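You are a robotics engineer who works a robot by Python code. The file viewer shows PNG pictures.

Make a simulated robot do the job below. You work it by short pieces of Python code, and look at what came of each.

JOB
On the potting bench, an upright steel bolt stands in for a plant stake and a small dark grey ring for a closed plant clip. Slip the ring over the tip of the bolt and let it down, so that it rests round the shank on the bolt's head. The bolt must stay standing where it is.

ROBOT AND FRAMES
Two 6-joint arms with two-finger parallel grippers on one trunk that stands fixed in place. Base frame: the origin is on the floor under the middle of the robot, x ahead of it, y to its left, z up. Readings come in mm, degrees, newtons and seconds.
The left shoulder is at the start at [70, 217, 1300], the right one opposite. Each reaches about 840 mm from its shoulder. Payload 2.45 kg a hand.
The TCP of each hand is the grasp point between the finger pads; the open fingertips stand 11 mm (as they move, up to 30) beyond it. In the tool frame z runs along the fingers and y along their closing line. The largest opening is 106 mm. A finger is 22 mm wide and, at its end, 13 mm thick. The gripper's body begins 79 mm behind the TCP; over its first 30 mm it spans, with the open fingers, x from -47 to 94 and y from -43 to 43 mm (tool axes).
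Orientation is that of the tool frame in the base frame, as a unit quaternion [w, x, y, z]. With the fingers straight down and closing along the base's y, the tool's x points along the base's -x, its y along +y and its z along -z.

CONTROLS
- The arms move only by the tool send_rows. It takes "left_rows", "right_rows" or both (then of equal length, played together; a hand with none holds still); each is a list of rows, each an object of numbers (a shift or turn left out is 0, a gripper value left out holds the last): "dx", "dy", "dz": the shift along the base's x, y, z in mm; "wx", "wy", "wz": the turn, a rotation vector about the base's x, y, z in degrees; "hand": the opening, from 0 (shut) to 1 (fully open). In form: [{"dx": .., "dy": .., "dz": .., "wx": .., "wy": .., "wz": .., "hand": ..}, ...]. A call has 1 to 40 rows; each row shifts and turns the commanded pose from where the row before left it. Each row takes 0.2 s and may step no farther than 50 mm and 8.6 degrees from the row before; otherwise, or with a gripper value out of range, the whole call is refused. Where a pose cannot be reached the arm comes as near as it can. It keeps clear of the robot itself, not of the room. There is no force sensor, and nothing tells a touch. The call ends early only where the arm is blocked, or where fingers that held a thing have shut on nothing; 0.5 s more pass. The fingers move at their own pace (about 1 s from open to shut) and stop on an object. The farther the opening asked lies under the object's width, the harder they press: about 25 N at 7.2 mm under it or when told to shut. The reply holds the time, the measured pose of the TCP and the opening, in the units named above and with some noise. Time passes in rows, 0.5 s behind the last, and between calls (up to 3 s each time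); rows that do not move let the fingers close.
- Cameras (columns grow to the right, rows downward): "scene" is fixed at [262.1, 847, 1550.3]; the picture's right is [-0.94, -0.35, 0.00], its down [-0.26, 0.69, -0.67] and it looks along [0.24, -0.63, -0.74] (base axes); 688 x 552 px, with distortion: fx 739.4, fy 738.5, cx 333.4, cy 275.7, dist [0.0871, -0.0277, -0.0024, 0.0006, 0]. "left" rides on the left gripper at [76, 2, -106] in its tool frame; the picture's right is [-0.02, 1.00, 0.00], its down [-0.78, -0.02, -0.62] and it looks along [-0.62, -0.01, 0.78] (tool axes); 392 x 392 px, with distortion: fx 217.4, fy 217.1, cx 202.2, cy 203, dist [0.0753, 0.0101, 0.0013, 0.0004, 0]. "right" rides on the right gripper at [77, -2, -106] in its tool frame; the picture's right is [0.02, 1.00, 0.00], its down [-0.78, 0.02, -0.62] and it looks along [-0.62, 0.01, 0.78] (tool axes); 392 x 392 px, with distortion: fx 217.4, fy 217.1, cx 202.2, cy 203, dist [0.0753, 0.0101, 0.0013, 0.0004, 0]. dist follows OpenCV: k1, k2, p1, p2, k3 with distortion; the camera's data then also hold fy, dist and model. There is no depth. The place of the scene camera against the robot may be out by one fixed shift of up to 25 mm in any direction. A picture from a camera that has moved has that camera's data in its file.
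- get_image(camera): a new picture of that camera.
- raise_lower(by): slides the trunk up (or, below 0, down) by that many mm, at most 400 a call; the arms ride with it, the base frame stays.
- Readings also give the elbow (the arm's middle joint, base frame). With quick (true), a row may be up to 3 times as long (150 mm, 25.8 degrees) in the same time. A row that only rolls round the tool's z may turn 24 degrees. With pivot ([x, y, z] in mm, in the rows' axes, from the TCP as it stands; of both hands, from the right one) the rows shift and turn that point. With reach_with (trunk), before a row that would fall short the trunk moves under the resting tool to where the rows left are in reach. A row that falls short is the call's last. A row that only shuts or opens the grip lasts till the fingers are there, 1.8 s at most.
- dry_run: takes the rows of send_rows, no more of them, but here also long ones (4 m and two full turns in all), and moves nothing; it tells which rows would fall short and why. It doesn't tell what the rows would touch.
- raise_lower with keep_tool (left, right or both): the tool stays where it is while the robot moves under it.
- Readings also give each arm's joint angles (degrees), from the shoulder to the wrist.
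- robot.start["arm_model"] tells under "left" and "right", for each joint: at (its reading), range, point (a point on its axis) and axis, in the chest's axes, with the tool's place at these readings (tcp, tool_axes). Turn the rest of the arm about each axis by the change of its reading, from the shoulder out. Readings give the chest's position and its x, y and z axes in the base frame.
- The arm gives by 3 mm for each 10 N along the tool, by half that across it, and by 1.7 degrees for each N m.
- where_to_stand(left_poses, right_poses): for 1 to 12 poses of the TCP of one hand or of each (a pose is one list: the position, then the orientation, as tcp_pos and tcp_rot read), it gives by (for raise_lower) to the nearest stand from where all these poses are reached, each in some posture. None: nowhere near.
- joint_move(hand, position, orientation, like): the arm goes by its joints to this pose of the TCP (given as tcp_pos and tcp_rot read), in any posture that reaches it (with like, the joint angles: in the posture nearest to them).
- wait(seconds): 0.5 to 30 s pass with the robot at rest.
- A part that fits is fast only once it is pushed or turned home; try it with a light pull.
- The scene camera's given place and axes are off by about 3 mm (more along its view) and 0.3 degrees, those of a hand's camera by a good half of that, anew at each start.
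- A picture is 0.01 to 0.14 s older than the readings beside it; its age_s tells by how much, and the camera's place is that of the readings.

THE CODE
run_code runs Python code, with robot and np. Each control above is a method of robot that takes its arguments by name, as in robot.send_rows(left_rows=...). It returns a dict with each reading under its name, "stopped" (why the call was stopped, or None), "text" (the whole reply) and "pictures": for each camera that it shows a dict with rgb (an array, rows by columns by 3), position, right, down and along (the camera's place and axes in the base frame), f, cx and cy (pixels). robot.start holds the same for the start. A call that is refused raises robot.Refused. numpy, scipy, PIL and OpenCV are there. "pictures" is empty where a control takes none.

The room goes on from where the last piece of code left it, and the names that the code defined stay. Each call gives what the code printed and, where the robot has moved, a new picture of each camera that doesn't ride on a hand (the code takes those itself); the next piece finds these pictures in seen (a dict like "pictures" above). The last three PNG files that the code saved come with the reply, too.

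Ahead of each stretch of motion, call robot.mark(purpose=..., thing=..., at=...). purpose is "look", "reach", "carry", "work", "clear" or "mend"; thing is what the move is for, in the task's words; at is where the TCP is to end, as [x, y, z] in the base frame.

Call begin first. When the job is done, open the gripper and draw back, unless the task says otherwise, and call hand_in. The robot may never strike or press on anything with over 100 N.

Request:
begin()

```text
The code runs in /workdir/runs/start0.
t: 0.0
left_tcp_pos: [414.6, 441.3, 1274.8]
left_tcp_rot: [0.0, 0.001, 1.0, 0.0]
left_finger_gap: 106.0
left_joint angles: [3.9, 127.2, 0.0, 98.4, 127.4, -88.7, 6.7]
left_elbow: [85.5, 453.0, 1480.2]
right_tcp_pos: [639.9, -214.6, 1025.9]
right_tcp_rot: [-0.001, 0.0, 1.0, -0.001]
right_finger_gap: 106.0
right_joint angles: [54.0, 0.0, 0.0, 58.6, 0.0, -112.4, 0.0]
right_elbow: [327.1, -218.3, 1147.5]
trunk travel left (down, up): [-773.0, 167.0]
chest position: [4.3, 1.9, 1300.0]
chest axes: [[1.0, 0.0, -0.0031], [0.0, 1.0, -0.0011], [0.0031, 0.0011, 1.0]]
at 0 s; pictures: scene
```

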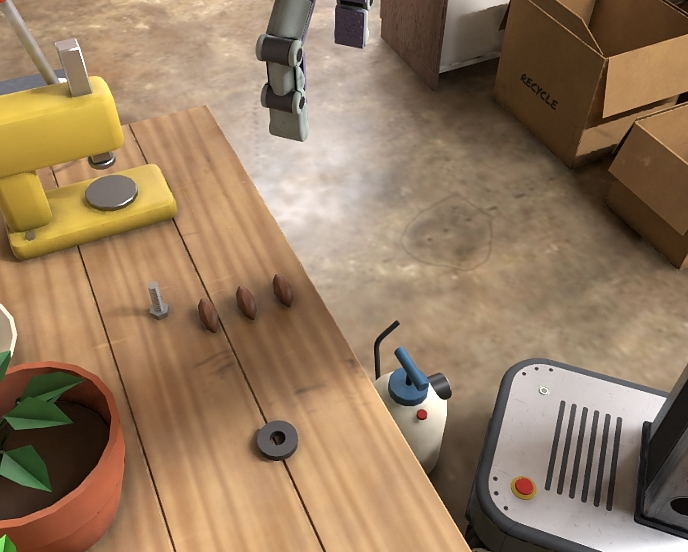

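```python
from PIL import Image
import cv2
print({k:v for k,v in robot.start.items() if k not in('pictures',)})
P={}
for c in ['scene','left','right']:
    r=robot.get_image(camera=c)
    p=r['pictures'][c]; P[c]=p
    print(c,{k:v for k,v in p.items() if k!='rgb'})
    im=Image.fromarray(p['rgb']); im.resize((im.width*2,im.height*2),Image.LANCZOS).save(c+'.png')
```

```text
{'stopped': None, 'text': 't: 0.0\nleft_tcp_pos: [414.6, 441.3, 1274.8]\nleft_tcp_rot: [0.0, 0.001, 1.0, 0.0]\nleft_finger_gap: 106.0\nleft_joint angles: [3.9, 127.2, 0.0, 98.4, 127.4, -88.7, 6.7]\nleft_elbow: [85.5, 453.0, 1480.2]\nright_tcp_pos: [639.9, -214.6, 1025.9]\nright_tcp_rot: [-0.001, 0.0, 1.0, -0.001]\nright_finger_gap: 106.0\nright_joint angles: [54.0, 0.0, 0.0, 58.6, 0.0, -112.4, 0.0]\nright_elbow: [327.1, -218.3, 1147.5]\ntrunk travel left (down, up): [-773.0, 167.0]\nchest position: [4.3, 1.9, 1300.0]\nchest axes: [[1.0, 0.0, -0.0031], [0.0, 1.0, -0.0011], [0.0031, 0.0011, 1.0]]', 't': 0.0, 'left_tcp_pos': [414.6, 441.3, 1274.8], 'left_tcp_rot': [0.0, 0.001, 1.0, 0.0], 'left_finger_gap': 106.0, 'left_joint angles': [3.9, 127.2, 0.0, 98.4, 127.4, -88.7, 6.7], 'left_elbow': [85.5, 453.0, 1480.2], 'right_tcp_pos': [639.9, -214.6, 1025.9], 'right_tcp_rot': [-0.001, 0.0, 1.0, -0.001], 'right_finger_gap': 106.0, 'right_joint angles': [54.0, 0.0, 0.0, 58.6, 0.0, -112.4, 0.0], 'right_elbow': [327.1, -218.3, 1147.5], 'trunk travel left (down, up)': [-773.0, 167.0], 'chest position': [4.3, 1.9, 1300.0], 'chest axes': [[1.0, 0.0, -0.0031], [0.0, 1.0, -0.0011], [0.0031, 0.0011, 1.0]], 'arm_model': {'left': {'at': [3.91, 127.24, 0.0, 98.39, 127.37, -88.68, 6.66], 'range': [[-66.0, 170.0], [-23.0, 147.0], [0.0, 0.0], [2.0, 144.0], [-164.0, 164.0], [-115.0, 55.0], [-172.0, 172.0]], 'point': [[65.9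, 146.3, 0.8], [65.9, 215.3, 0.9], [62.1, 286.3, 54.9], [82.6, 452.0, 182.9], [188.1, 463.3, 199.1], [405.8, 437.8, 195.2], [406.1, 437.9, 140.2]], 'axis': [[0.0, -1.0, -0.0011], [0.9975, -0.0001, 0.0713], [0.0, 0.0, 0.0], [0.0567, 0.606, -0.7934], [-0.9931, 0.1162, 0.0177], [-0.1162, -0.9932, -0.0019], [-0.0055, -0.0013, 1.0]], 'slides': [False, False, False, False, False, False, False], 'tcp': [407.0, 438.1, -21.8], 'tool_axes': [[-1.0, 0.0002, -0.0055], [0.0002, 1.0, 0.0013], [0.0055, 0.0013, -1.0]]}, 'right': {'at': [53.96, 0.01, 0.0, 58.59, 0.01, -112.43, 0.0], 'range': [[-66.0, 170.0], [-23.0, 147.0], [0.0, 0.0], [2.0, 144.0], [-164.0, 164.0], [-115.0, 55.0], [-172.0, 172.0]], 'point': [[65.9, -149.1, 0.5], [65.9, -218.1, 0.4], [138.3, -218.0, -51.9], [324.4, -218.0, -150.0], [431.0, -218.0, -137.4], [633.2, -218.1, -52.7], [633.5, -218.1, -107.7]], 'axis': [[0.0, -1.0, -0.0011], [-0.5858, 0.0009, -0.8104], [0.0, 0.0, 0.0], [-0.0001, -1.0, -0.001], [0.9223, -0.0005, 0.3864], [-0.0001, -1.0, -0.0011], [0.0053, 0.0011, -1.0]], 'slides': [False, False, False, False, False, False, False], 'tcp': [634.4, -217.9, -269.7], 'tool_axes': [[-1.0, 0.0, -0.0053], [0.0, 1.0, 0.0011], [0.0053, 0.0011, -1.0]]}}}
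scene {'position': array([ 262.1,  847. , 1550.3]), 'right': array([-0.9371, -0.349 ,  0.    ]), 'down': array([-0.258 ,  0.6926, -0.6736]), 'along': array([ 0.2351, -0.6312, -0.7391]), 'f': 739.4, 'cx': 333.4, 'cy': 275.7, 'fy': 738.5, 'dist': array([ 0.0871, -0.0277, -0.0024,  0.0006,  0.    ]), 'model': 'radial', 'age_s': 0.095}
left {'position': array([ 339.4,  443.3, 1380.7]), 'right': array([ 0.0223,  0.9998, -0.001 ]), 'down': array([ 0.7836, -0.0169,  0.621 ]), 'along': array([ 0.6209, -0.0146, -0.7838]), 'f': 217.4, 'cx': 202.2, 'cy': 203.0, 'fy': 217.1, 'dist': array([0.0753, 0.0101, 0.0013, 0.0004, 0.    ]), 'model': 'radial', 'age_s': 0.111}
right {'position': array([ 563.7, -216.2, 1131.3]), 'right': array([-2.290e-02,  9.998e-01,  9.000e-04]), 'down': array([0.7827, 0.0174, 0.6221]), 'along': array([ 0.6219,  0.0149, -0.7829]), 'f': 217.4, 'cx': 202.2, 'cy': 203.0, 'fy': 217.1, 'dist': array([0.0753, 0.0101, 0.0013, 0.0004, 0.    ]), 'model': 'radial', 'age_s': 0.079}
at 0 s; pictures: scene.png, left.png, right.png
```

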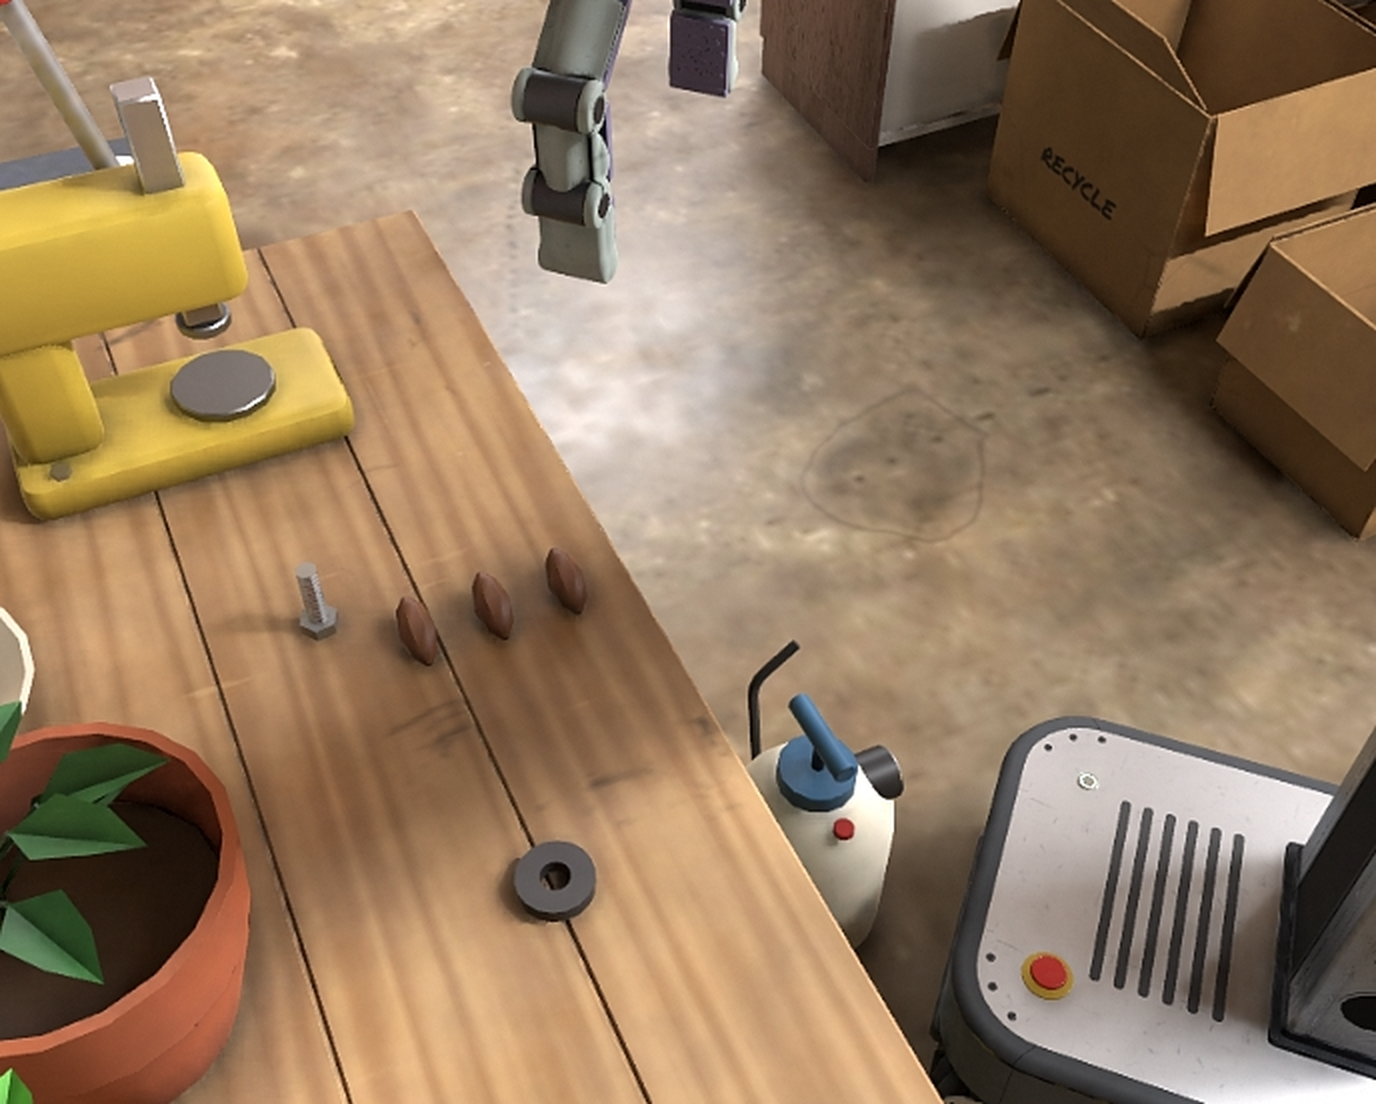

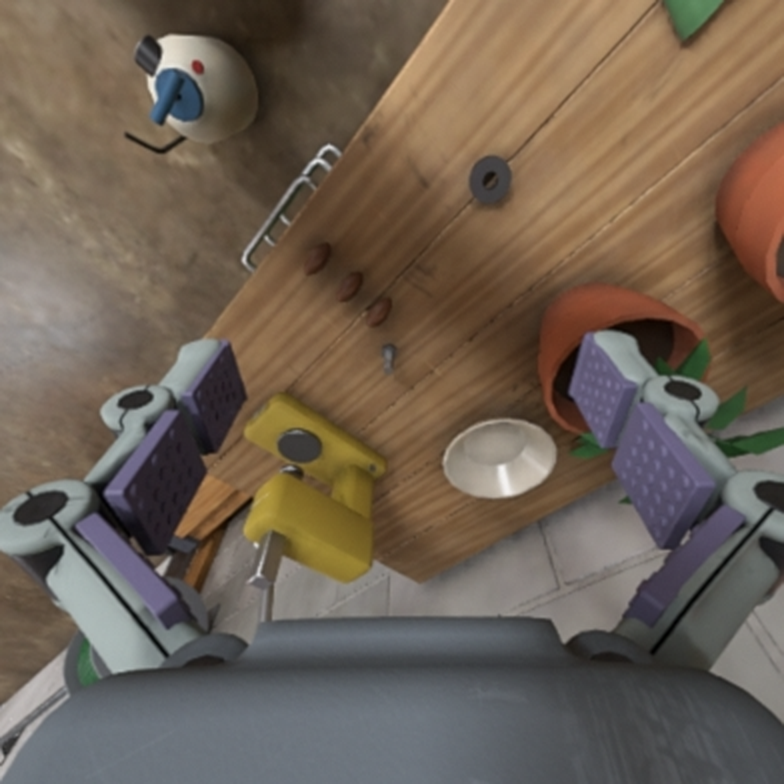

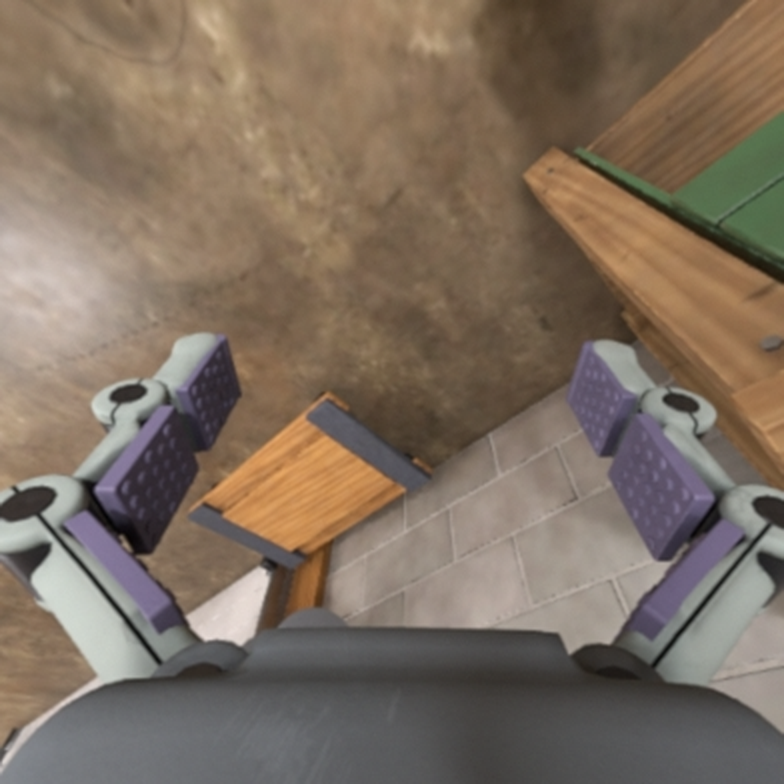

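```python
from scipy.spatial.transform import Rotation as Rot
from scipy.optimize import least_squares
def K(p): return np.array([[p['f'],0,p['cx']],[0,p['fy'],p['cy']],[0,0,1.]])
def RM(p):
    M=np.array([p['right'],p['down'],p['along']],float)
    u,s,vt=np.linalg.svd(M); return u@vt
def ray(p,uv):
    n=cv2.undistortPointsIter(np.array([[uv]],float),K(p),np.array(p['dist'],float),None,None,(3,50,1e-9))[0,0]
    d=RM(p).T@np.array([n[0],n[1],1.]); return np.array(p['position'],float),d/np.linalg.norm(d)
def proj(p,X):
    X=np.atleast_2d(np.array(X,float)); Xc=(X-p['position'])@RM(p).T
    return cv2.projectPoints(Xc,np.zeros(3),np.zeros(3),K(p),np.array(p['dist'],float))[0][:,0]
def onz(p,uv,z):
    o,d=ray(p,uv); return o+d*(z-o[2])/d[2]
def tri(obs):
    A=np.zeros((3,3));b=np.zeros(3);R=[ray(p,uv) for p,uv in obs]
    for o,d in R:
        M=np.eye(3)-np.outer(d,d);A+=M;b+=M@o
    X=np.linalg.solve(A,b)
    return X,[np.linalg.norm(np.cross(X-o,d)) for o,d in R]
def crop(p,c,h,s,name=None,marks=()):
    x0,y0=int(round(c[0]))-h,int(round(c[1]))-h
    im=Image.fromarray(p['rgb']).crop((x0,y0,x0+2*h,y0+2*h)).resize((2*h*s,2*h*s),Image.BICUBIC)
    a=np.array(im)
    for m in marks:
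        cv2.circle(a,(int(round((m[0]-x0+.5)*s-.5)),int(round((m[1]-y0+.5)*s-.5))),1,(255,0,0),-1)
    if name: Image.fromarray(a).save(name)
    print('crop origin',x0,y0,'scale',s)
    return a
a=crop(P['scene'],(277,440),32,12); b=crop(P['scene'],(158,302),32,12)
Image.fromarray(np.hstack([a,b])).save('a.png')
a=crop(P['left'],(245,90),24,16); b=crop(P['left'],(195,178),24,16)
Image.fromarray(np.hstack([a,b])).save('b.png')
print(tri([(P['scene'],(277.3,438)),(P['left'],(245,90))]))
print(tri([(P['scene'],(153,284)),(P['left'],(194,185))]))
print(tri([(P['scene'],(159,311)),(P['left'],(194,176))]))
print(tri([(P['scene'],(111,191)),(P['left'],(149,222))]))
```

```text
crop origin 245 408 scale 12
crop origin 126 270 scale 12
crop origin 221 66 scale 16
crop origin 171 154 scale 16
(array([437.79361825, 522.56556679, 915.29176686]), [np.float64(2.8573029839661324), np.float64(2.8573029839662154)])
(array([627.17778451, 416.94147917, 952.3881138 ]), [np.float64(2.6159055224129717), np.float64(2.615905522412781)])
(array([630.86361791, 415.37424049, 904.2717852 ]), [np.float64(1.9180348533730773), np.float64(1.9180348533730727)])
(array([768.45684668, 280.83110233, 927.86601793]), [np.float64(3.495780284040375), np.float64(3.495780284040448)])
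at 0 s; pictures: a.png, b.png
```

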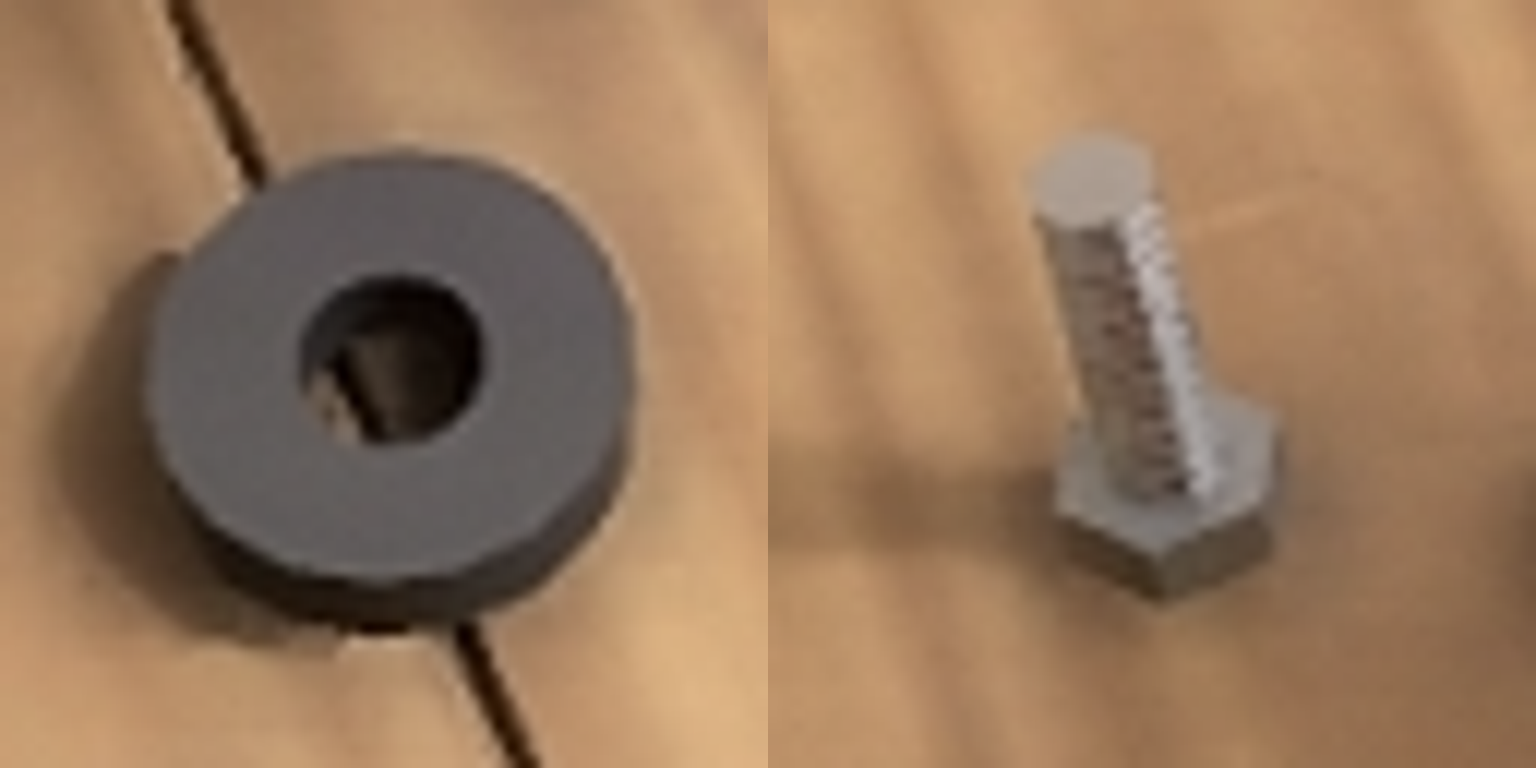

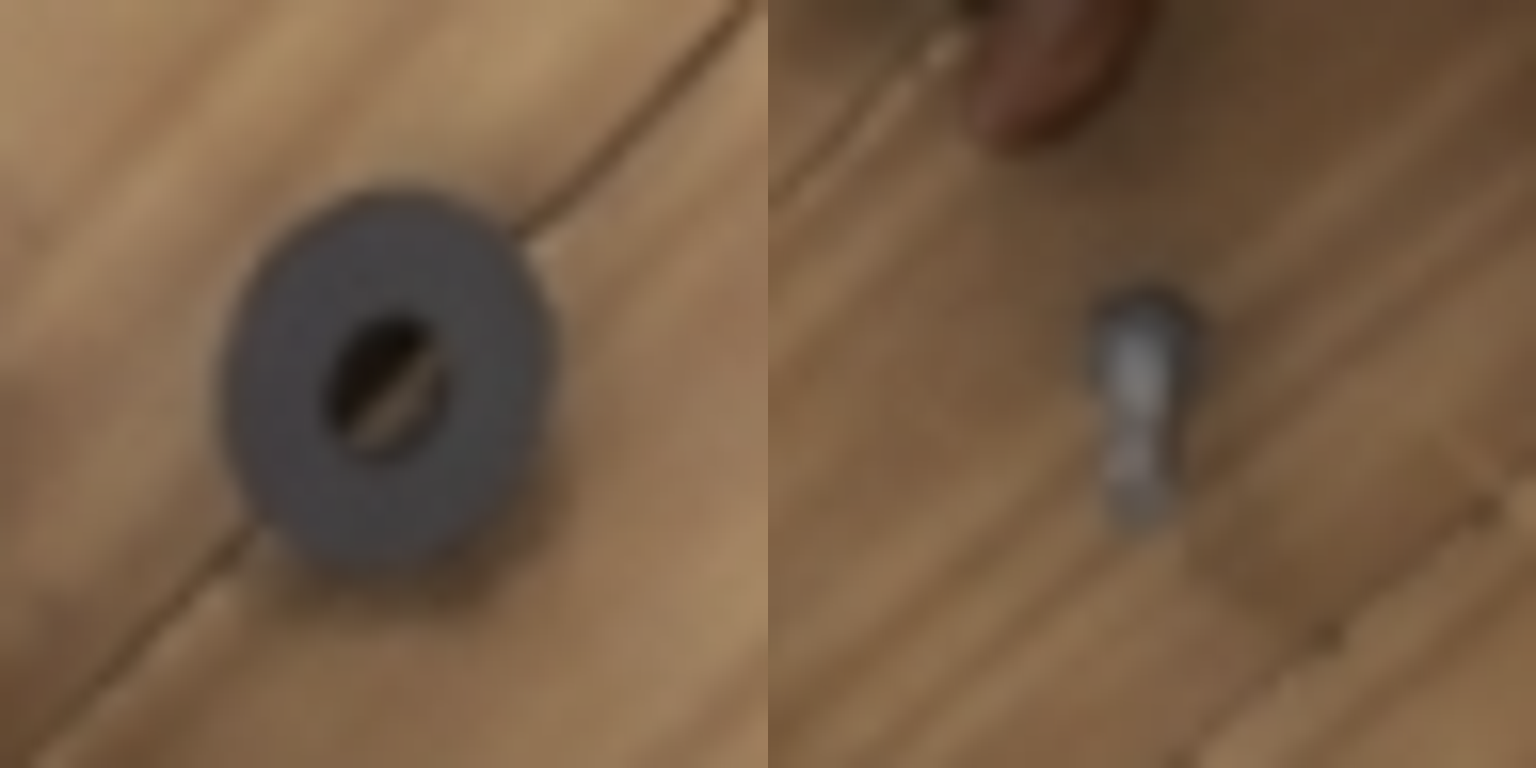

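```python
S=P['scene'];L=P['left']
for n,a,b in [('seed1',(208,314),(189,156)),('seed2',(246,302),(175,143)),('seed3',(283,290),(158.5,129))]:
    print(n,tri([(S,a),(L,b)]))
for n,uv,z in [('corner',(206,106),903),('edge',(470,550),903),('potrim',(122,440),1030),('potrim2',(60,362),1030),('press',(176,205),920),('presstop',(66,42),1150)]:
    print(n,onz(S,uv,z))
print('corner tri',tri([(S,(206,106)),(P['right'],(277,73))]))
def quat(yaw,tilt=0):
    R=Rot.from_euler('z',yaw,degrees=True)*Rot.from_quat([0,1,0,0])*Rot.from_euler('y',tilt,degrees=True)
    q=R.as_quat(); return [q[3],q[0],q[1],q[2]]
for yaw in [-50,0,45,90,130]:
    poses=[[438,523,1000]+quat(yaw),[438,523,920]+quat(yaw),[630,416,990]+quat(yaw),[630,416,925]+quat(yaw),[630,416,1060]+quat(yaw)]
    print(yaw,robot.where_to_stand(left_poses=poses)['text'])
    print(robot.dry_run(left_rows=[dict(dx=23,dy=82,dz=-275,wz=yaw),dict(dz=-80),dict(dz=70),dict(dx=192,dy=-107),dict(dz=-65),dict(dz=120)])['text'])
```

```text
seed1 (array([571.71297099, 406.82554525, 913.73278635]), [np.float64(2.8478088712209177), np.float64(2.8478088712208898)])
seed2 (array([538.68744717, 377.81147302, 915.98507989]), [np.float64(2.920230798614053), np.float64(2.9202307986140674)])
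seed3 (array([507.39352686, 345.84521133, 915.05153838]), [np.float64(2.783419833973019), np.float64(2.783419833972872)])
corner [764.04613272  40.88769106 903.        ]
edge [242.03239874 557.97552885 903.        ]
potrim [ 522.11938271  624.60836822 1030.        ]
potrim2 [ 610.96984631  577.49132072 1030.        ]
press [689.95021859 265.10884601 920.        ]
presstop [ 751.08244394  301.94982094 1150.        ]
corner tri (array([711.05579269, -74.7757014 , 816.96044584]), [np.float64(110.71587189557084), np.float64(110.71587189557073)])
-50 by: None
left hand would fall short: row 4, 5, 6 (row 4: joint 2 at its end (1 is at the shoulder); short by 89.0 mm and 0.0 degrees; another posture of the arm reaches the last pose; with reach_with the robot looks for a place from which the rows are in reach)
0 by: None
left hand would fall short: row 4, 5, 6 (row 4: joint 2 at its end (1 is at the shoulder); short by 89.0 mm and 0.0 degrees; another posture of the arm reaches the last pose; with reach_with the robot looks for a place from which the rows are in reach)
45 by: None
left hand would fall short: row 4, 5, 6 (row 4: joint 2 at its end (1 is at the shoulder); short by 89.0 mm and 0.0 degrees; another posture of the arm reaches the last pose; with reach_with the robot looks for a place from which the rows are in reach)
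90 by: None
left hand would fall short: row 4, 5, 6 (row 4: joint 2 at its end (1 is at the shoulder); short by 90.0 mm and 0.0 degrees; another posture of the arm reaches the last pose; with reach_with the robot looks for a place from which the rows are in reach)
130 by: None
left hand would fall short: row 4, 5, 6 (row 4: joint 2 at its end (1 is at the shoulder); short by 90.0 mm and 0.0 degrees; another posture of the arm reaches the last pose; with reach_with the robot looks for a place from which the rows are in reach)
at 0 s; pictures: scene
```

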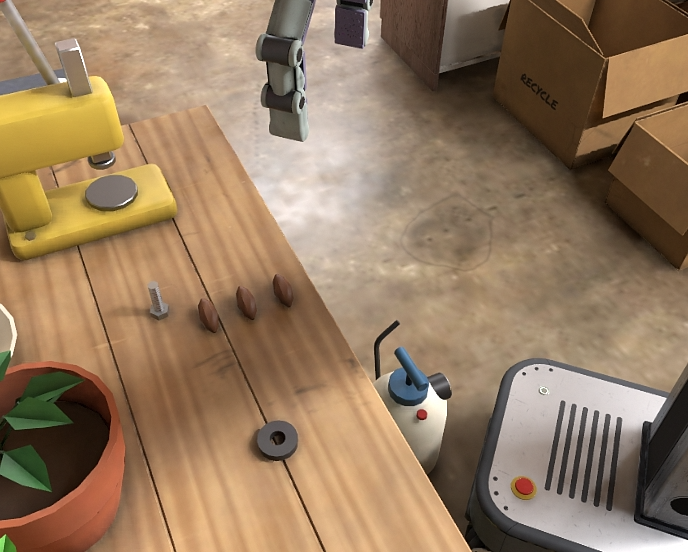

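```python
AM=robot.start['arm_model']['left']
CH=np.array(robot.start['chest position']);CA=np.array(robot.start['chest axes']).T
idx=[0,1,3,4,5,6]
def fk(q,trunk=0,pts=False):
    R=np.eye(3);t=np.zeros(3);out=[]
    for k,i in enumerate(idx):
        a=np.array(AM['axis'][i]);a=a/np.linalg.norm(a);p=np.array(AM['point'][i])
        out.append(CH+[0,0,trunk]+CA@(R@p+t))
        Ri=Rot.from_rotvec(a*np.radians(q[k]-AM['at'][i])).as_matrix()
        t=t+R@(p-Ri@p);R=R@Ri
    X=CH+[0,0,trunk]+CA@(R@np.array(AM['tcp'])+t);Rt=CA@R@np.array(AM['tool_axes']).T
    return (X,Rt,np.array(out)) if pts else (X,Rt)
q0=np.array(AM['at'])[idx];lo,hi=np.array(AM['range'])[idx].T
def RQ(q): return Rot.from_quat([q[1],q[2],q[3],q[0]])
def QR(R):
    q=R.as_quat(); return [q[3],q[0],q[1],q[2]]
def ik(X,R,q,trunk=0):
    def f(q):
        x,r=fk(q,trunk); return np.r_[x-X,200*Rot.from_matrix(r@R.as_matrix().T).as_rotvec()]
    s=least_squares(f,np.clip(q,lo+1e-3,hi-1e-3),bounds=(lo,hi)); return s.x,np.linalg.norm(s.fun)
np.set_printoptions(precision=2,suppress=True,linewidth=160)
print(fk(q0))
for z in [925,990,1060]:
    print(z,robot.where_to_stand(left_poses=[[630,416,z]+quat(0)])['text'],robot.where_to_stand(left_poses=[[438,523,z]+quat(0)])['text'])
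for tr in [0,-50,-100,-150,-200,-250]:
    q=q0.copy();print('trunk',tr)
    W=[np.array(w,float) for w in [[414.6,441.3,1274.8+tr],[438,523,1000],[438,523,920],[438,523,990],[630,416,990],[630,416,925]]]
    for a,b in zip(W[:-1],W[1:]):
        for s in np.linspace(0,1,5)[1:]:
            q,e=ik(a+(b-a)*s,RQ(quat(0)),q,tr)
        print(b,q,round(e,1),fk(q,tr,True)[2][2])
```

```text
(array([ 411.23,  439.98, 1276.46]), array([[-1.,  0.,  0.],
       [ 0.,  1.,  0.],
       [-0.,  0., -1.]]))
925 by: None by: -100.0
990 by: None by: 0.0
1060 by: None by: 0.0
trunk 0
[ 438.  523. 1000.] [-34.17 114.21  88.55 115.1  -56.43  -1.59] 0.0 [ 163.27  488.6  1384.8 ]
[438. 523. 920.] [-54.85 124.04  82.49 131.79 -39.78  -9.75] 0.0 [ 223.48  463.78 1372.14]
[438. 523. 990.] [-36.67 115.32  88.01 116.63 -54.2   -2.22] 0.0 [ 169.99  486.19 1384.85]
[630. 416. 990.] [-57.25 147.    73.36 164.   -37.06 -17.84] 63.6 [ 296.15  379.27 1410.54]
[630. 416. 925.] [-63.29 147.    74.94 164.   -27.79 -17.97] 77.4 [ 306.47  379.27 1386.19]
trunk -50
[ 438.  523. 1000.] [-22.72 109.98  90.31 109.85 -67.17   0.32] 0.0 [ 136.8   496.87 1332.81]
[438. 523. 920.] [-41.79 117.69  86.75 120.16 -49.78  -3.77] 0.0 [ 184.45  480.7  1333.82]
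[438. 523. 990.] [-24.82 110.6   90.08 110.56 -65.15   0.08] 0.0 [ 141.04  495.76 1333.05]
[630. 416. 990.] [-52.65 147.    71.91 164.   -44.01 -17.71] 57.8 [ 286.58  379.27 1378.34]
[630. 416. 925.] [-58.64 147.    73.76 164.   -34.93 -17.88] 66.2 [ 298.76  379.27 1355.03]
trunk -100
[ 438.  523. 1000.] [-14.31 109.27  90.57 109.13 -75.5    0.55] 0.0 [ 123.18  498.1  1288.31]
[438. 523. 920.] [-29.34 112.21  89.44 112.5  -60.88  -0.6 ] 0.0 [ 151.14  492.7  1284.01]
[438. 523. 990.] [-15.69 109.07  90.64 108.9  -74.11   0.62] 0.0 [ 125.01  498.44 1286.07]
[630. 416. 990.] [-48.09 147.    70.34 164.   -50.54 -17.56] 55.9 [ 275.74  379.27 1345.11]
[630. 416. 925.] [-54.02 147.    72.36 164.   -41.96 -17.75] 59.1 [ 289.59  379.27 1323.1 ]
trunk -150
[ 438.  523. 1000.] [ -9.56 112.5   89.31 112.6  -80.7   -0.64] 0.0 [ 118.32  492.12 1257.85]
[438. 523. 920.] [-18.91 109.19  90.6  108.99 -70.9    0.59] 0.0 [ 129.93  498.24 1233.4 ]
[438. 523. 990.] [-10.26 111.61  89.69 111.66 -79.86  -0.3 ] 0.0 [ 118.86  493.87 1253.02]
[630. 416. 990.] [-43.55 147.    68.79 163.88 -56.44 -17.32] 57.3 [ 263.64  379.27 1310.94]
[630. 416. 925.] [-49.45 147.    70.82 164.   -48.63 -17.61] 56.1 [ 279.11  379.27 1290.2 ]
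trunk -200
[ 438.  523. 1000.] [ -7.43 118.07  86.53 118.43 -84.21  -3.07] 0.0 [ 117.68  479.76 1235.51]
[438. 523. 920.] [-12.01 110.16  90.25 110.11 -77.9    0.24] 0.0 [ 120.51  496.55 1194.6 ]
[438. 523. 990.] [ -7.7  116.86  87.21 117.16 -83.56  -2.5 ] 0.0 [ 117.57  482.68 1229.72]
[630. 416. 990.] [-38.74 147.    67.78 163.15 -61.31 -16.67] 61.6 [ 249.5   379.27 1276.59]
[630. 416. 925.] [-44.95 147.    69.19 164.   -54.79 -17.46] 56.5 [ 267.49  379.27 1256.17]
trunk -250
[ 438.  523. 1000.] [ -6.94 124.45  82.16 124.98 -87.52  -6.46] 0.0 [ 119.95  462.59 1213.98]
[438. 523. 920.] [ -8.46 114.55  88.39 114.76 -82.21  -1.48] 0.0 [ 117.7   487.87 1168.42]
[438. 523. 990.] [ -6.93 123.16  83.17 123.66 -86.83  -5.72] 0.0 [ 119.25  466.32 1208.45]
[630. 416. 990.] [-34.4  147.    66.16 163.12 -65.92 -16.58] 68.6 [ 235.66  379.27 1239.65]
[630. 416. 925.] [-40.13 147.    68.15 163.29 -59.87 -16.8 ] 60.0 [ 253.73  379.27 1222.18]
at 0 s; pictures: scene
```

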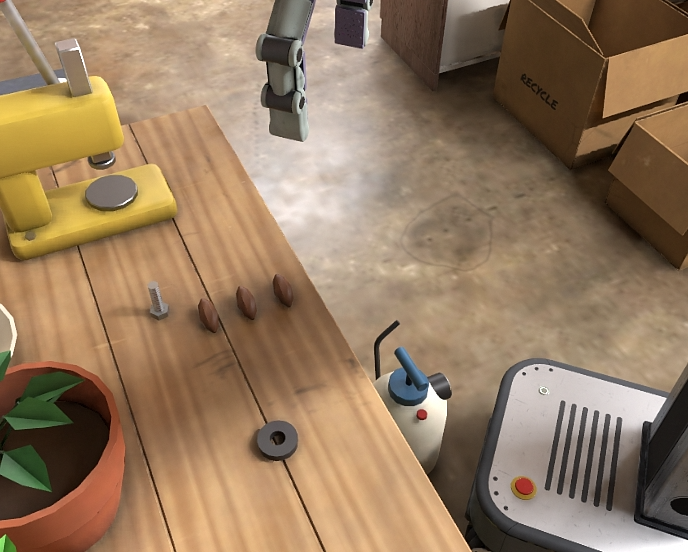

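```python
def ori(yaw,lean):
    # lean>0: wrist goes towards the tool's -x side (camera rises over the TCP)
    return RQ(quat(yaw,lean))
print(ori(0,20).as_matrix())
rng=np.random.default_rng(0)
def allik(X,R,tr):
    out=[]
    for k in range(14):
        q,e=ik(np.array(X,float),R,np.array([rng.uniform(-20,80),rng.uniform(0,80),rng.uniform(20,100),rng.uniform(-40,100),rng.uniform(-110,-40),rng.uniform(-170,170)]),tr)
        if e<0.1 and q[1]<90 and not any(np.abs(q-o).max()<1 for o in out): out.append(q)
    return out
for tr in [0,-80]:
  for yaw,lean in [(20,0),(20,-12),(20,-20),(-140,20),(-140,25),(-120,20),(170,20)]:
    print('tr',tr,'yaw',yaw,'lean',lean)
    for X in [[425,510,1040],[438,523,930],[630,416,1010],[630,416,935]]:
        for q in allik(X,ori(yaw,lean),tr): print('   ',X,q,fk(q,tr,True)[2][2])
```

```text
[[-0.94  0.   -0.34]
 [ 0.    1.    0.  ]
 [ 0.34  0.   -0.94]]
tr 0 yaw 20 lean 0
    [425, 510, 1040] [  1.67  79.59  95.22  79.78 -92.61  25.14] [ 101.38  509.88 1247.57]
    [438, 523, 930] [  6.94  57.24  83.47  56.75 -93.38  14.5 ] [ 119.06  467.45 1144.2 ]
    [630, 416, 1010] [  58.72   21.05   43.02   11.05 -103.22    4.35] [ 322.91  324.08 1181.56]
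    [630, 416, 935] [ 57.53  19.8   31.99  10.49 -91.07   3.29] [ 322.29  318.03 1175.12]
tr 0 yaw 20 lean -12
    [438, 523, 930] [-13.52  75.01  94.71  68.56 -66.9   26.31] [  81.02  504.66 1218.71]
    [630, 416, 1010] [ 45.12  23.5   65.15  15.62 -99.94   9.05] [ 284.45  335.85 1128.85]
    [630, 416, 935] [ 41.11  21.92  58.53  14.9  -89.43   8.37] [ 274.    328.31 1111.92]
tr 0 yaw 20 lean -20
    [630, 416, 1010] [ 37.81  25.18  75.39  17.15 -94.86  12.08] [ 258.67  343.83 1105.85]
    [630, 416, 935] [ 33.39  23.2   69.11  15.82 -84.32  11.39] [ 245.44  334.44 1088.39]
tr 0 yaw -140 lean 20
    [438, 523, 930] [ -22.82   82.74  101.88   59.36  -58.12 -119.  ] [  82.92  512.39 1254.3 ]
    [630, 416, 1010] [  39.89   21.23   73.55    6.77  -97.35 -149.51] [ 270.8   324.95 1106.61]
    [630, 416, 935] [  35.56   19.61   67.15    5.79  -86.75 -148.7 ] [ 257.3   317.1  1089.65]
tr 0 yaw -140 lean 25
    [630, 416, 1010] [  36.2    20.97   78.53    4.4   -94.47 -148.27] [ 258.2   323.71 1093.72]
    [630, 416, 935] [  31.79   19.21   72.06    3.06  -83.76 -147.05] [ 243.4   315.11 1077.2 ]
tr 0 yaw -120 lean 20
    [438, 523, 930] [  -8.64   64.54  100.58   44.45  -79.36 -107.99] [  80.27  485.89 1169.56]
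    [630, 416, 1010] [  43.71   17.61   68.24   -2.39  -99.98 -131.58] [ 287.58  307.24 1115.89]
    [630, 416, 935] [  39.75   16.35   61.43   -2.87  -89.46 -129.51] [ 275.55  300.98 1099.86]
tr 0 yaw 170 lean 20
    [630, 416, 1010] [ 38.65  29.67  71.56  31.32 -93.27 161.75] [ 254.79  364.51 1117.01]
    [630, 416, 935] [ 34.54  27.36  65.02  29.99 -83.17 158.88] [ 244.42  353.98 1099.54]
tr -80 yaw 20 lean 0
    [425, 510, 1040] [  13.69   80.61   95.38   81.94 -104.5    25.49] [ 110.47  510.79 1180.28]
    [438, 523, 930] [  9.14  66.82  89.02  66.68 -98.75  19.09] [ 118.04  490.76 1109.53]
    [630, 416, 1010] [  65.24   21.46   45.88    9.54 -112.37    4.01] [ 334.06  326.1  1131.33]
    [630, 416, 935] [  59.     21.1    43.41   11.01 -103.89    4.37] [ 323.4   324.35 1102.85]
tr -80 yaw 20 lean -12
    [630, 416, 1010] [  52.59   24.1    67.35   14.81 -109.45    8.5 ] [ 303.95  338.72 1078.97]
    [630, 416, 935] [  45.49   23.57   65.43   15.62 -100.58    9.06] [ 285.46  336.2  1050.38]
tr -80 yaw 20 lean -20
    [630, 416, 1010] [  45.55   26.07   77.81   17.15 -104.87   11.53] [ 281.75  347.98 1054.42]
    [630, 416, 935] [ 38.21  25.28  75.67  17.21 -95.53  12.08] [ 259.89  344.29 1027.34]
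tr -80 yaw -140 lean 20
    [630, 416, 1010] [  47.46   21.94   76.      6.35 -107.11 -151.32] [ 293.57  328.41 1055.64]
    [630, 416, 935] [  40.28   21.31   73.83    6.8   -98.01 -149.59] [ 272.02  325.33 1028.09]
tr -80 yaw -140 lean 25
    [630, 416, 1010] [  43.81   21.84   81.26    4.42 -104.48 -150.42] [ 282.77  327.92 1041.63]
    [630, 416, 935] [  36.59   21.06   78.82    4.45  -95.14 -148.38] [ 259.51  324.14 1015.15]
tr -80 yaw -120 lean 20
    [630, 416, 1010] [  50.93   18.17   70.82   -3.37 -109.31 -134.41] [ 308.37  309.98 1065.23]
    [630, 416, 935] [  44.08   17.67   68.54   -2.4  -100.62 -131.73] [ 288.69  307.54 1037.36]
tr -80 yaw 170 lean 20
    [630, 416, 1010] [  46.31   30.7    74.06   31.36 -103.13  163.1 ] [ 275.66  369.14 1065.13]
    [630, 416, 935] [ 39.03  29.78  71.85  31.38 -93.91 161.89] [ 255.84  365.02 1038.48]
at 0 s; pictures: none, as the robot has not moved
```

```python
qs=allik([438,523,1015],ori(0,0),0);print(qs)
q1=qs[0]
for s in np.linspace(0,1,9):
    X,R,pts=fk(q0+(q1-q0)*s,0,True);print(X,R[:,2],pts[2])
print('leaf',onz(L,(342,20),1050),onz(L,(342,20),1150),onz(L,(342,20),1250))
def snap(cam,n=6):
    rs=[robot.get_image(camera=cam) for _ in range(n)]
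    ps=[r['pictures'][cam] for r in rs];p=dict(ps[0])
    p['f32']=np.mean([x['rgb'].astype(np.float32) for x in ps],0);p['rgb']=np.clip(p['f32']+.5,0,255).astype(np.uint8)
    for k in['position','right','down','along']: p[k]=np.mean([x[k] for x in ps],0)
    p['pos_sd']=np.std([x['position'] for x in ps],0)
    if 'left_tcp_pos' in rs[0]:
        p['tcp']=np.mean([r['left_tcp_pos'] for r in rs],0);p['tcp_sd']=np.std([r['left_tcp_pos'] for r in rs],0)
        p['R']=Rot.concatenate([RQ(r['left_tcp_rot']) for r in rs]).mean();p['gap']=np.mean([r['left_finger_gap'] for r in rs])
    p['t']=rs[-1].get('t')
    return p
S0=snap('scene');L0=snap('left')
print({k:v for k,v in L0.items() if k not in('rgb','f32')})
a=crop(S0,(310,75),75,6,'a.png')
```

```text
[array([  9.44,  67.31,  89.24,  67.2 , -99.14,  -0.71])]
[ 411.23  439.98 1276.46] [ 0.  0. -1.] [  87.47  454.1  1482.15]
[ 414.67  466.08 1253.41] [ 0.02  0.   -1.  ] [  87.88  475.56 1450.02]
[ 418.18  488.75 1226.55] [ 0.03  0.   -1.  ] [  89.29  492.6  1415.43]
[ 421.72  507.37 1196.29] [ 0.04  0.   -1.  ] [  91.75  504.95 1378.99]
[ 425.23  521.39 1163.14] [ 0.04  0.   -1.  ] [  95.24  512.38 1341.34]
[ 428.66  530.31 1127.71] [ 0.04  0.   -1.  ] [  99.72  514.78 1303.16]
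[ 431.97  533.73 1090.69] [ 0.03  0.   -1.  ] [ 105.12  512.09 1265.11]
[ 435.1   531.35 1052.85] [ 0.02  0.   -1.  ] [ 111.34  504.38 1227.87]
[ 438.  523. 1015.] [-0.  0. -1.] [ 118.24  491.76 1192.1 ]
leaf [ 345.1   597.83 1050.  ] [ 343.38  551.1  1150.  ] [ 341.65  504.37 1250.  ]
{'position': array([ 339.4,  443.3, 1380.7]), 'right': array([ 0.02,  1.  , -0.  ]), 'down': array([ 0.78, -0.02,  0.62]), 'along': array([ 0.62, -0.01, -0.78]), 'f': 217.4, 'cx': 202.2, 'cy': 203.0, 'fy': 217.1, 'dist': array([0.08, 0.01, 0.  , 0.  , 0.  ]), 'model': 'radial', 'age_s': 0.111, 'pos_sd': array([0., 0., 0.]), 't': None}
crop origin 235 0 scale 6
at 0 s; pictures: a.png
```

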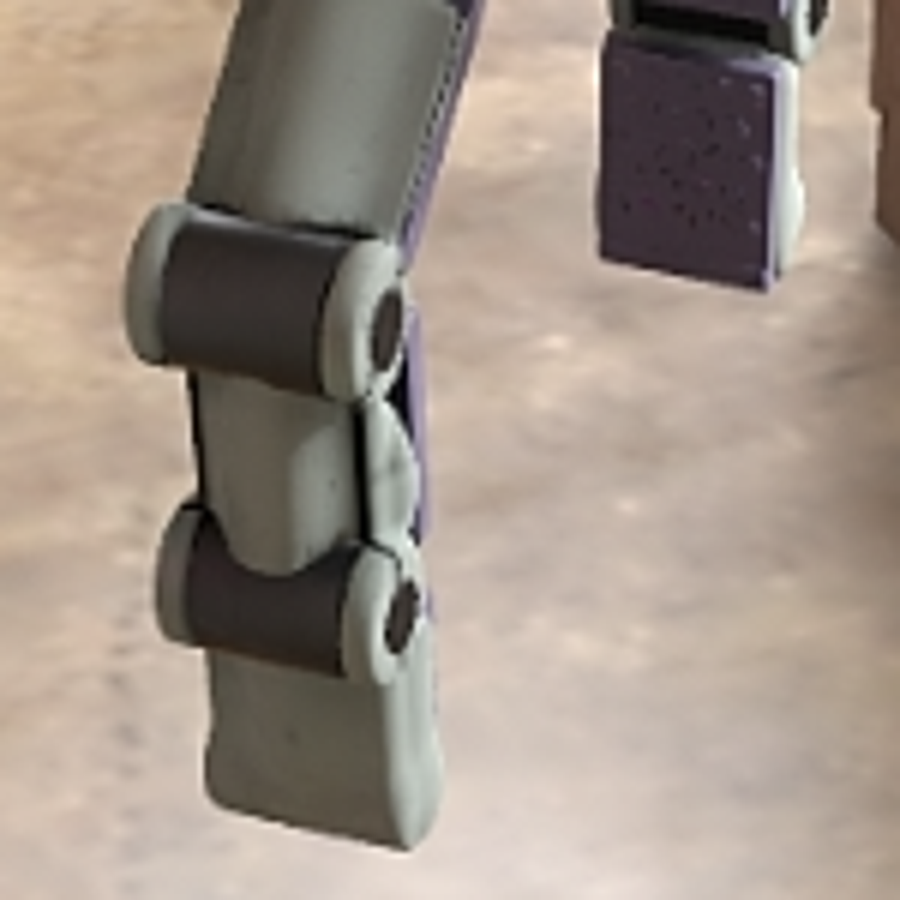

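```python
for z in [905,950,1000,1050,1150,1250]:
    X=onz(L,(342,20),z);print(X,proj(S,X))
t=np.array(robot.start['left_tcp_pos'])
print(proj(S,[t+[11,-53,-11],t+[-11,-53,-11]]),[(235+602/6-.5,257/6-.5),(235+768/6-.5,292/6-.5)])
print(proj(L,[t+[11,-53,-11],t+[-11,-53,-11],t+[11,53,-11],t+[-11,53,-11]]))
print(robot.get_image(camera='left')['text'])
print(np.abs(L0['f32']-L['rgb']).mean())
```

```text
[347.6  665.58 905.  ] [[312.86 627.23]]
[346.82 644.55 950.  ] [[322.42 581.54]]
[ 345.96  621.19 1000.  ] [[333.74 527.53]]
[ 345.1   597.83 1050.  ] [[345.92 469.69]]
[ 343.38  551.1  1150.  ] [[373.38 340.07]]
[ 341.65  504.37 1250.  ] [[406.49 185.61]]
[[342.96  44.98]
 [371.83  50.7 ]] [(334.8333333333333, 42.333333333333336), (362.5, 48.166666666666664)]
[[122.57 196.84]
 [113.17 167.51]
 [282.89 194.05]
 [290.86 164.04]]
taken
8.280292
at 0 s; pictures: none, as the robot has not moved
```

```python
robot.mark(purpose='reach',thing='ring',at=[438,523,925])
r=robot.joint_move(hand='left',position=[438,523,1015],orientation=quat(0),like=[9.4,67.3,0,89.2,67.2,-99.1,-0.7])
print(r['text'],r['stopped'])
r1=r
L1=snap('left');S1=snap('scene')
print({k:v for k,v in L1.items() if k not in('rgb','f32')})
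Image.fromarray(L1['rgb']).resize((1176,1176),Image.BICUBIC).save('left.png')
```

```text
t: 3.1
left_tcp_pos: [438.0, 523.8, 1014.8]
left_tcp_rot: [0.001, 0.002, 1.0, -0.001]
left_finger_gap: 106.0
left_joint angles: [7.8, 69.6, 0.0, 90.1, 69.8, -97.6, -0.1]
left_elbow: [112.5, 493.7, 1202.2]
right_tcp_pos: [639.9, -214.3, 1026.1]
right_tcp_rot: [-0.001, 0.0, 1.0, -0.001]
right_finger_gap: 106.0
right_joint angles: [54.1, 0.0, 0.0, 58.6, -0.1, -112.5, 0.0]
right_elbow: [327.1, -218.3, 1147.5]
trunk travel left (down, up): [-773.0, 167.0]
chest position: [3.0, 2.2, 1299.2]
chest axes: [[1.0, 0.0, -0.0031], [0.0, 1.0, -0.0013], [0.0031, 0.0013, 1.0]] None
{'position': array([ 362.2,  526.9, 1121.1]), 'right': array([ 0.02,  1.  , -0.01]), 'down': array([ 0.78, -0.02,  0.62]), 'along': array([ 0.62, -0.02, -0.78]), 'f': 217.4, 'cx': 202.2, 'cy': 203.0, 'fy': 217.1, 'dist': array([0.08, 0.01, 0.  , 0.  , 0.  ]), 'model': 'radial', 'age_s': 0.096, 'pos_sd': array([0., 0., 0.]), 't': None}
at 3 s; pictures: scene, left.png
```

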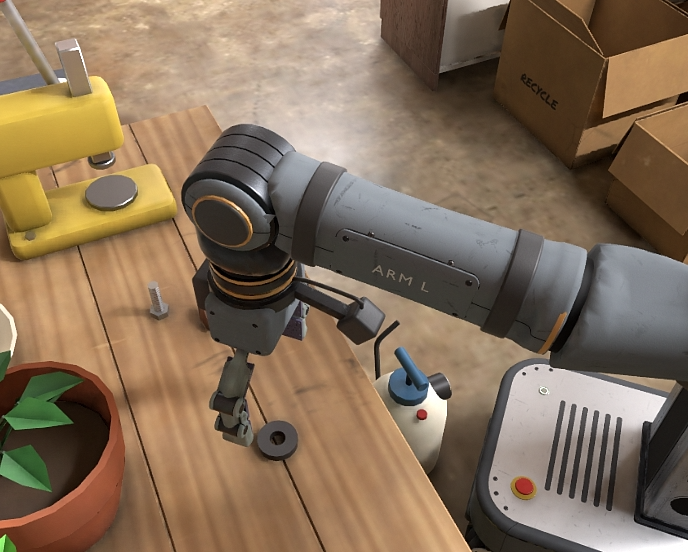

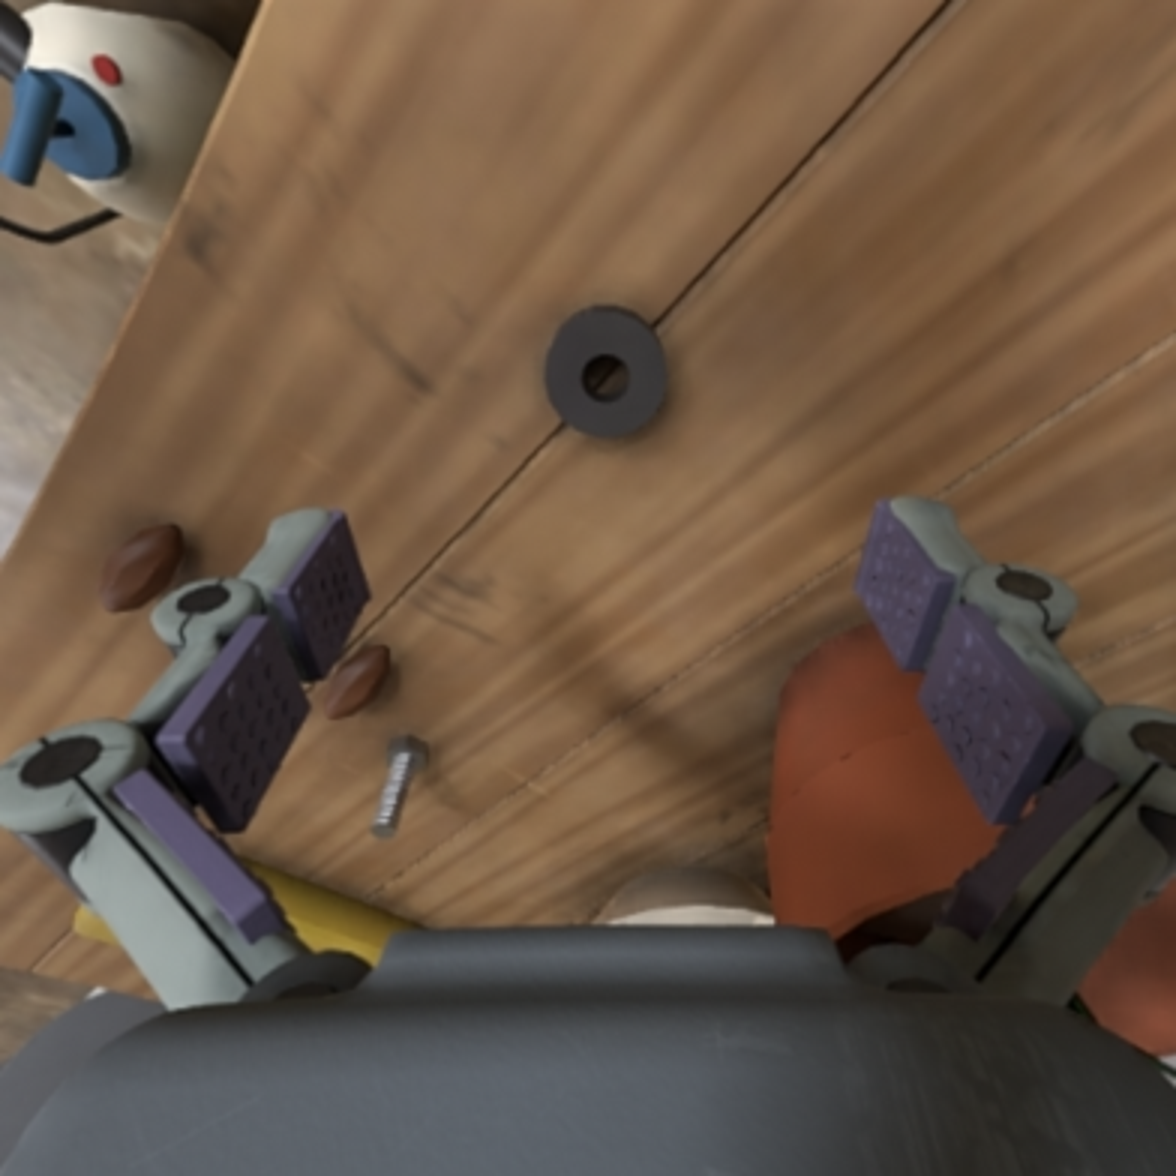

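```python
from scipy.ndimage import map_coordinates,gaussian_filter1d
def circ(c,r,ang,n=(0,0)):
    a=np.radians(ang);v=np.stack([np.cos(a),np.sin(a),0*a],1)*r
    return np.array(c)+Rot.from_rotvec([n[0],n[1],0],degrees=True).apply(v)
def edges(p,c,r,ang,w=3,wt=None,sign=0):
    ang=np.array(ang,float);u=proj(p,circ(c,r,ang));t=proj(p,circ(c,r,ang+1))-proj(p,circ(c,r,ang-1))
    n=np.stack([t[:,1],-t[:,0]],1);n/=np.linalg.norm(n,axis=1)[:,None]
    n*=np.sign(np.sum(n*(u-proj(p,c)),1))[:,None]
    s=np.arange(-w-1,w+1.01,.05);out=[]
    for a,b in zip(u,n):
        q=a+s[:,None]*b
        v=np.stack([map_coordinates(p['f32'][...,k],[q[:,1],q[:,0]],order=1) for k in range(3)],1)
        g=gaussian_filter1d(v,10,axis=0,order=1)
        g=np.linalg.norm(g,axis=1) if wt is None else (g@np.array(wt,float))
        g[np.abs(s)>w]=-1e9
        out.append(q[np.argmax(g)])
    return np.array(out)
def onzs(p,U,z): return np.array([onz(p,u,z) for u in U])
def fitc(p,U,z):
    Q=onzs(p,U,z)[:,:2]
    s=least_squares(lambda v:np.linalg.norm(Q-v[:2],axis=1)-v[2],np.r_[Q.mean(0),10],loss='soft_l1',f_scale=.2)
    return s.x,np.std(s.fun)
A=np.arange(0,360,6.)
cen={}
for nm,p,uv,ang in [('L0',L0,(244.7,89.8),A),('L1',L1,(201.5,125),A),('S',S0,(277.2,437.8),np.arange(210,390,5.))]:
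    c=onz(p,uv,915)
    for it in range(2):
        U=edges(p,c,19.5,ang,wt=(1,0.3,-.3));v,sd=fitc(p,U,915);c=np.r_[v[:2],915]
    U2=edges(p,c,7.3,ang,w=2,wt=(0,0,1));print(nm,v,sd,fitc(p,U2,915));cen[nm]=proj(p,c)[0]
print(tri([(L0,cen['L0']),(L1,cen['L1'])]),tri([(S0,cen['S']),(L1,cen['L1'])]))
a=crop(L1,(201,125),32,12); b=crop(L1,(133,262),32,12)
Image.fromarray(np.hstack([a,b])).save('a.png')
a=crop(S0,(158,302),24,16); b=crop(L0,(195,178),24,16)
Image.fromarray(np.hstack([a,b])).save('b.png')
```

```text
L0 [435.95 521.87  21.08] 2.0779651729893556 (array([435.26, 521.89,   7.66]), np.float64(0.2564172221121125))
L1 [432.88 524.29  20.22] 1.0568072508704576 (array([433.35, 523.43,   7.45]), np.float64(0.10591311200477814))
S [441.71 524.61  21.76] 0.7258318784709099 (array([441.49, 522.27,   7.35]), np.float64(0.2182480281320972))
(array([438.99, 524.36, 898.41]), [np.float64(0.4875742061184298), np.float64(0.4875742061185)]) (array([438.57, 523.75, 911.04]), [np.float64(4.128191488145825), np.float64(4.128191488145906)])
crop origin 169 93 scale 12
crop origin 101 230 scale 12
crop origin 134 278 scale 16
crop origin 171 154 scale 16
at 3 s; pictures: a.png, b.png
```

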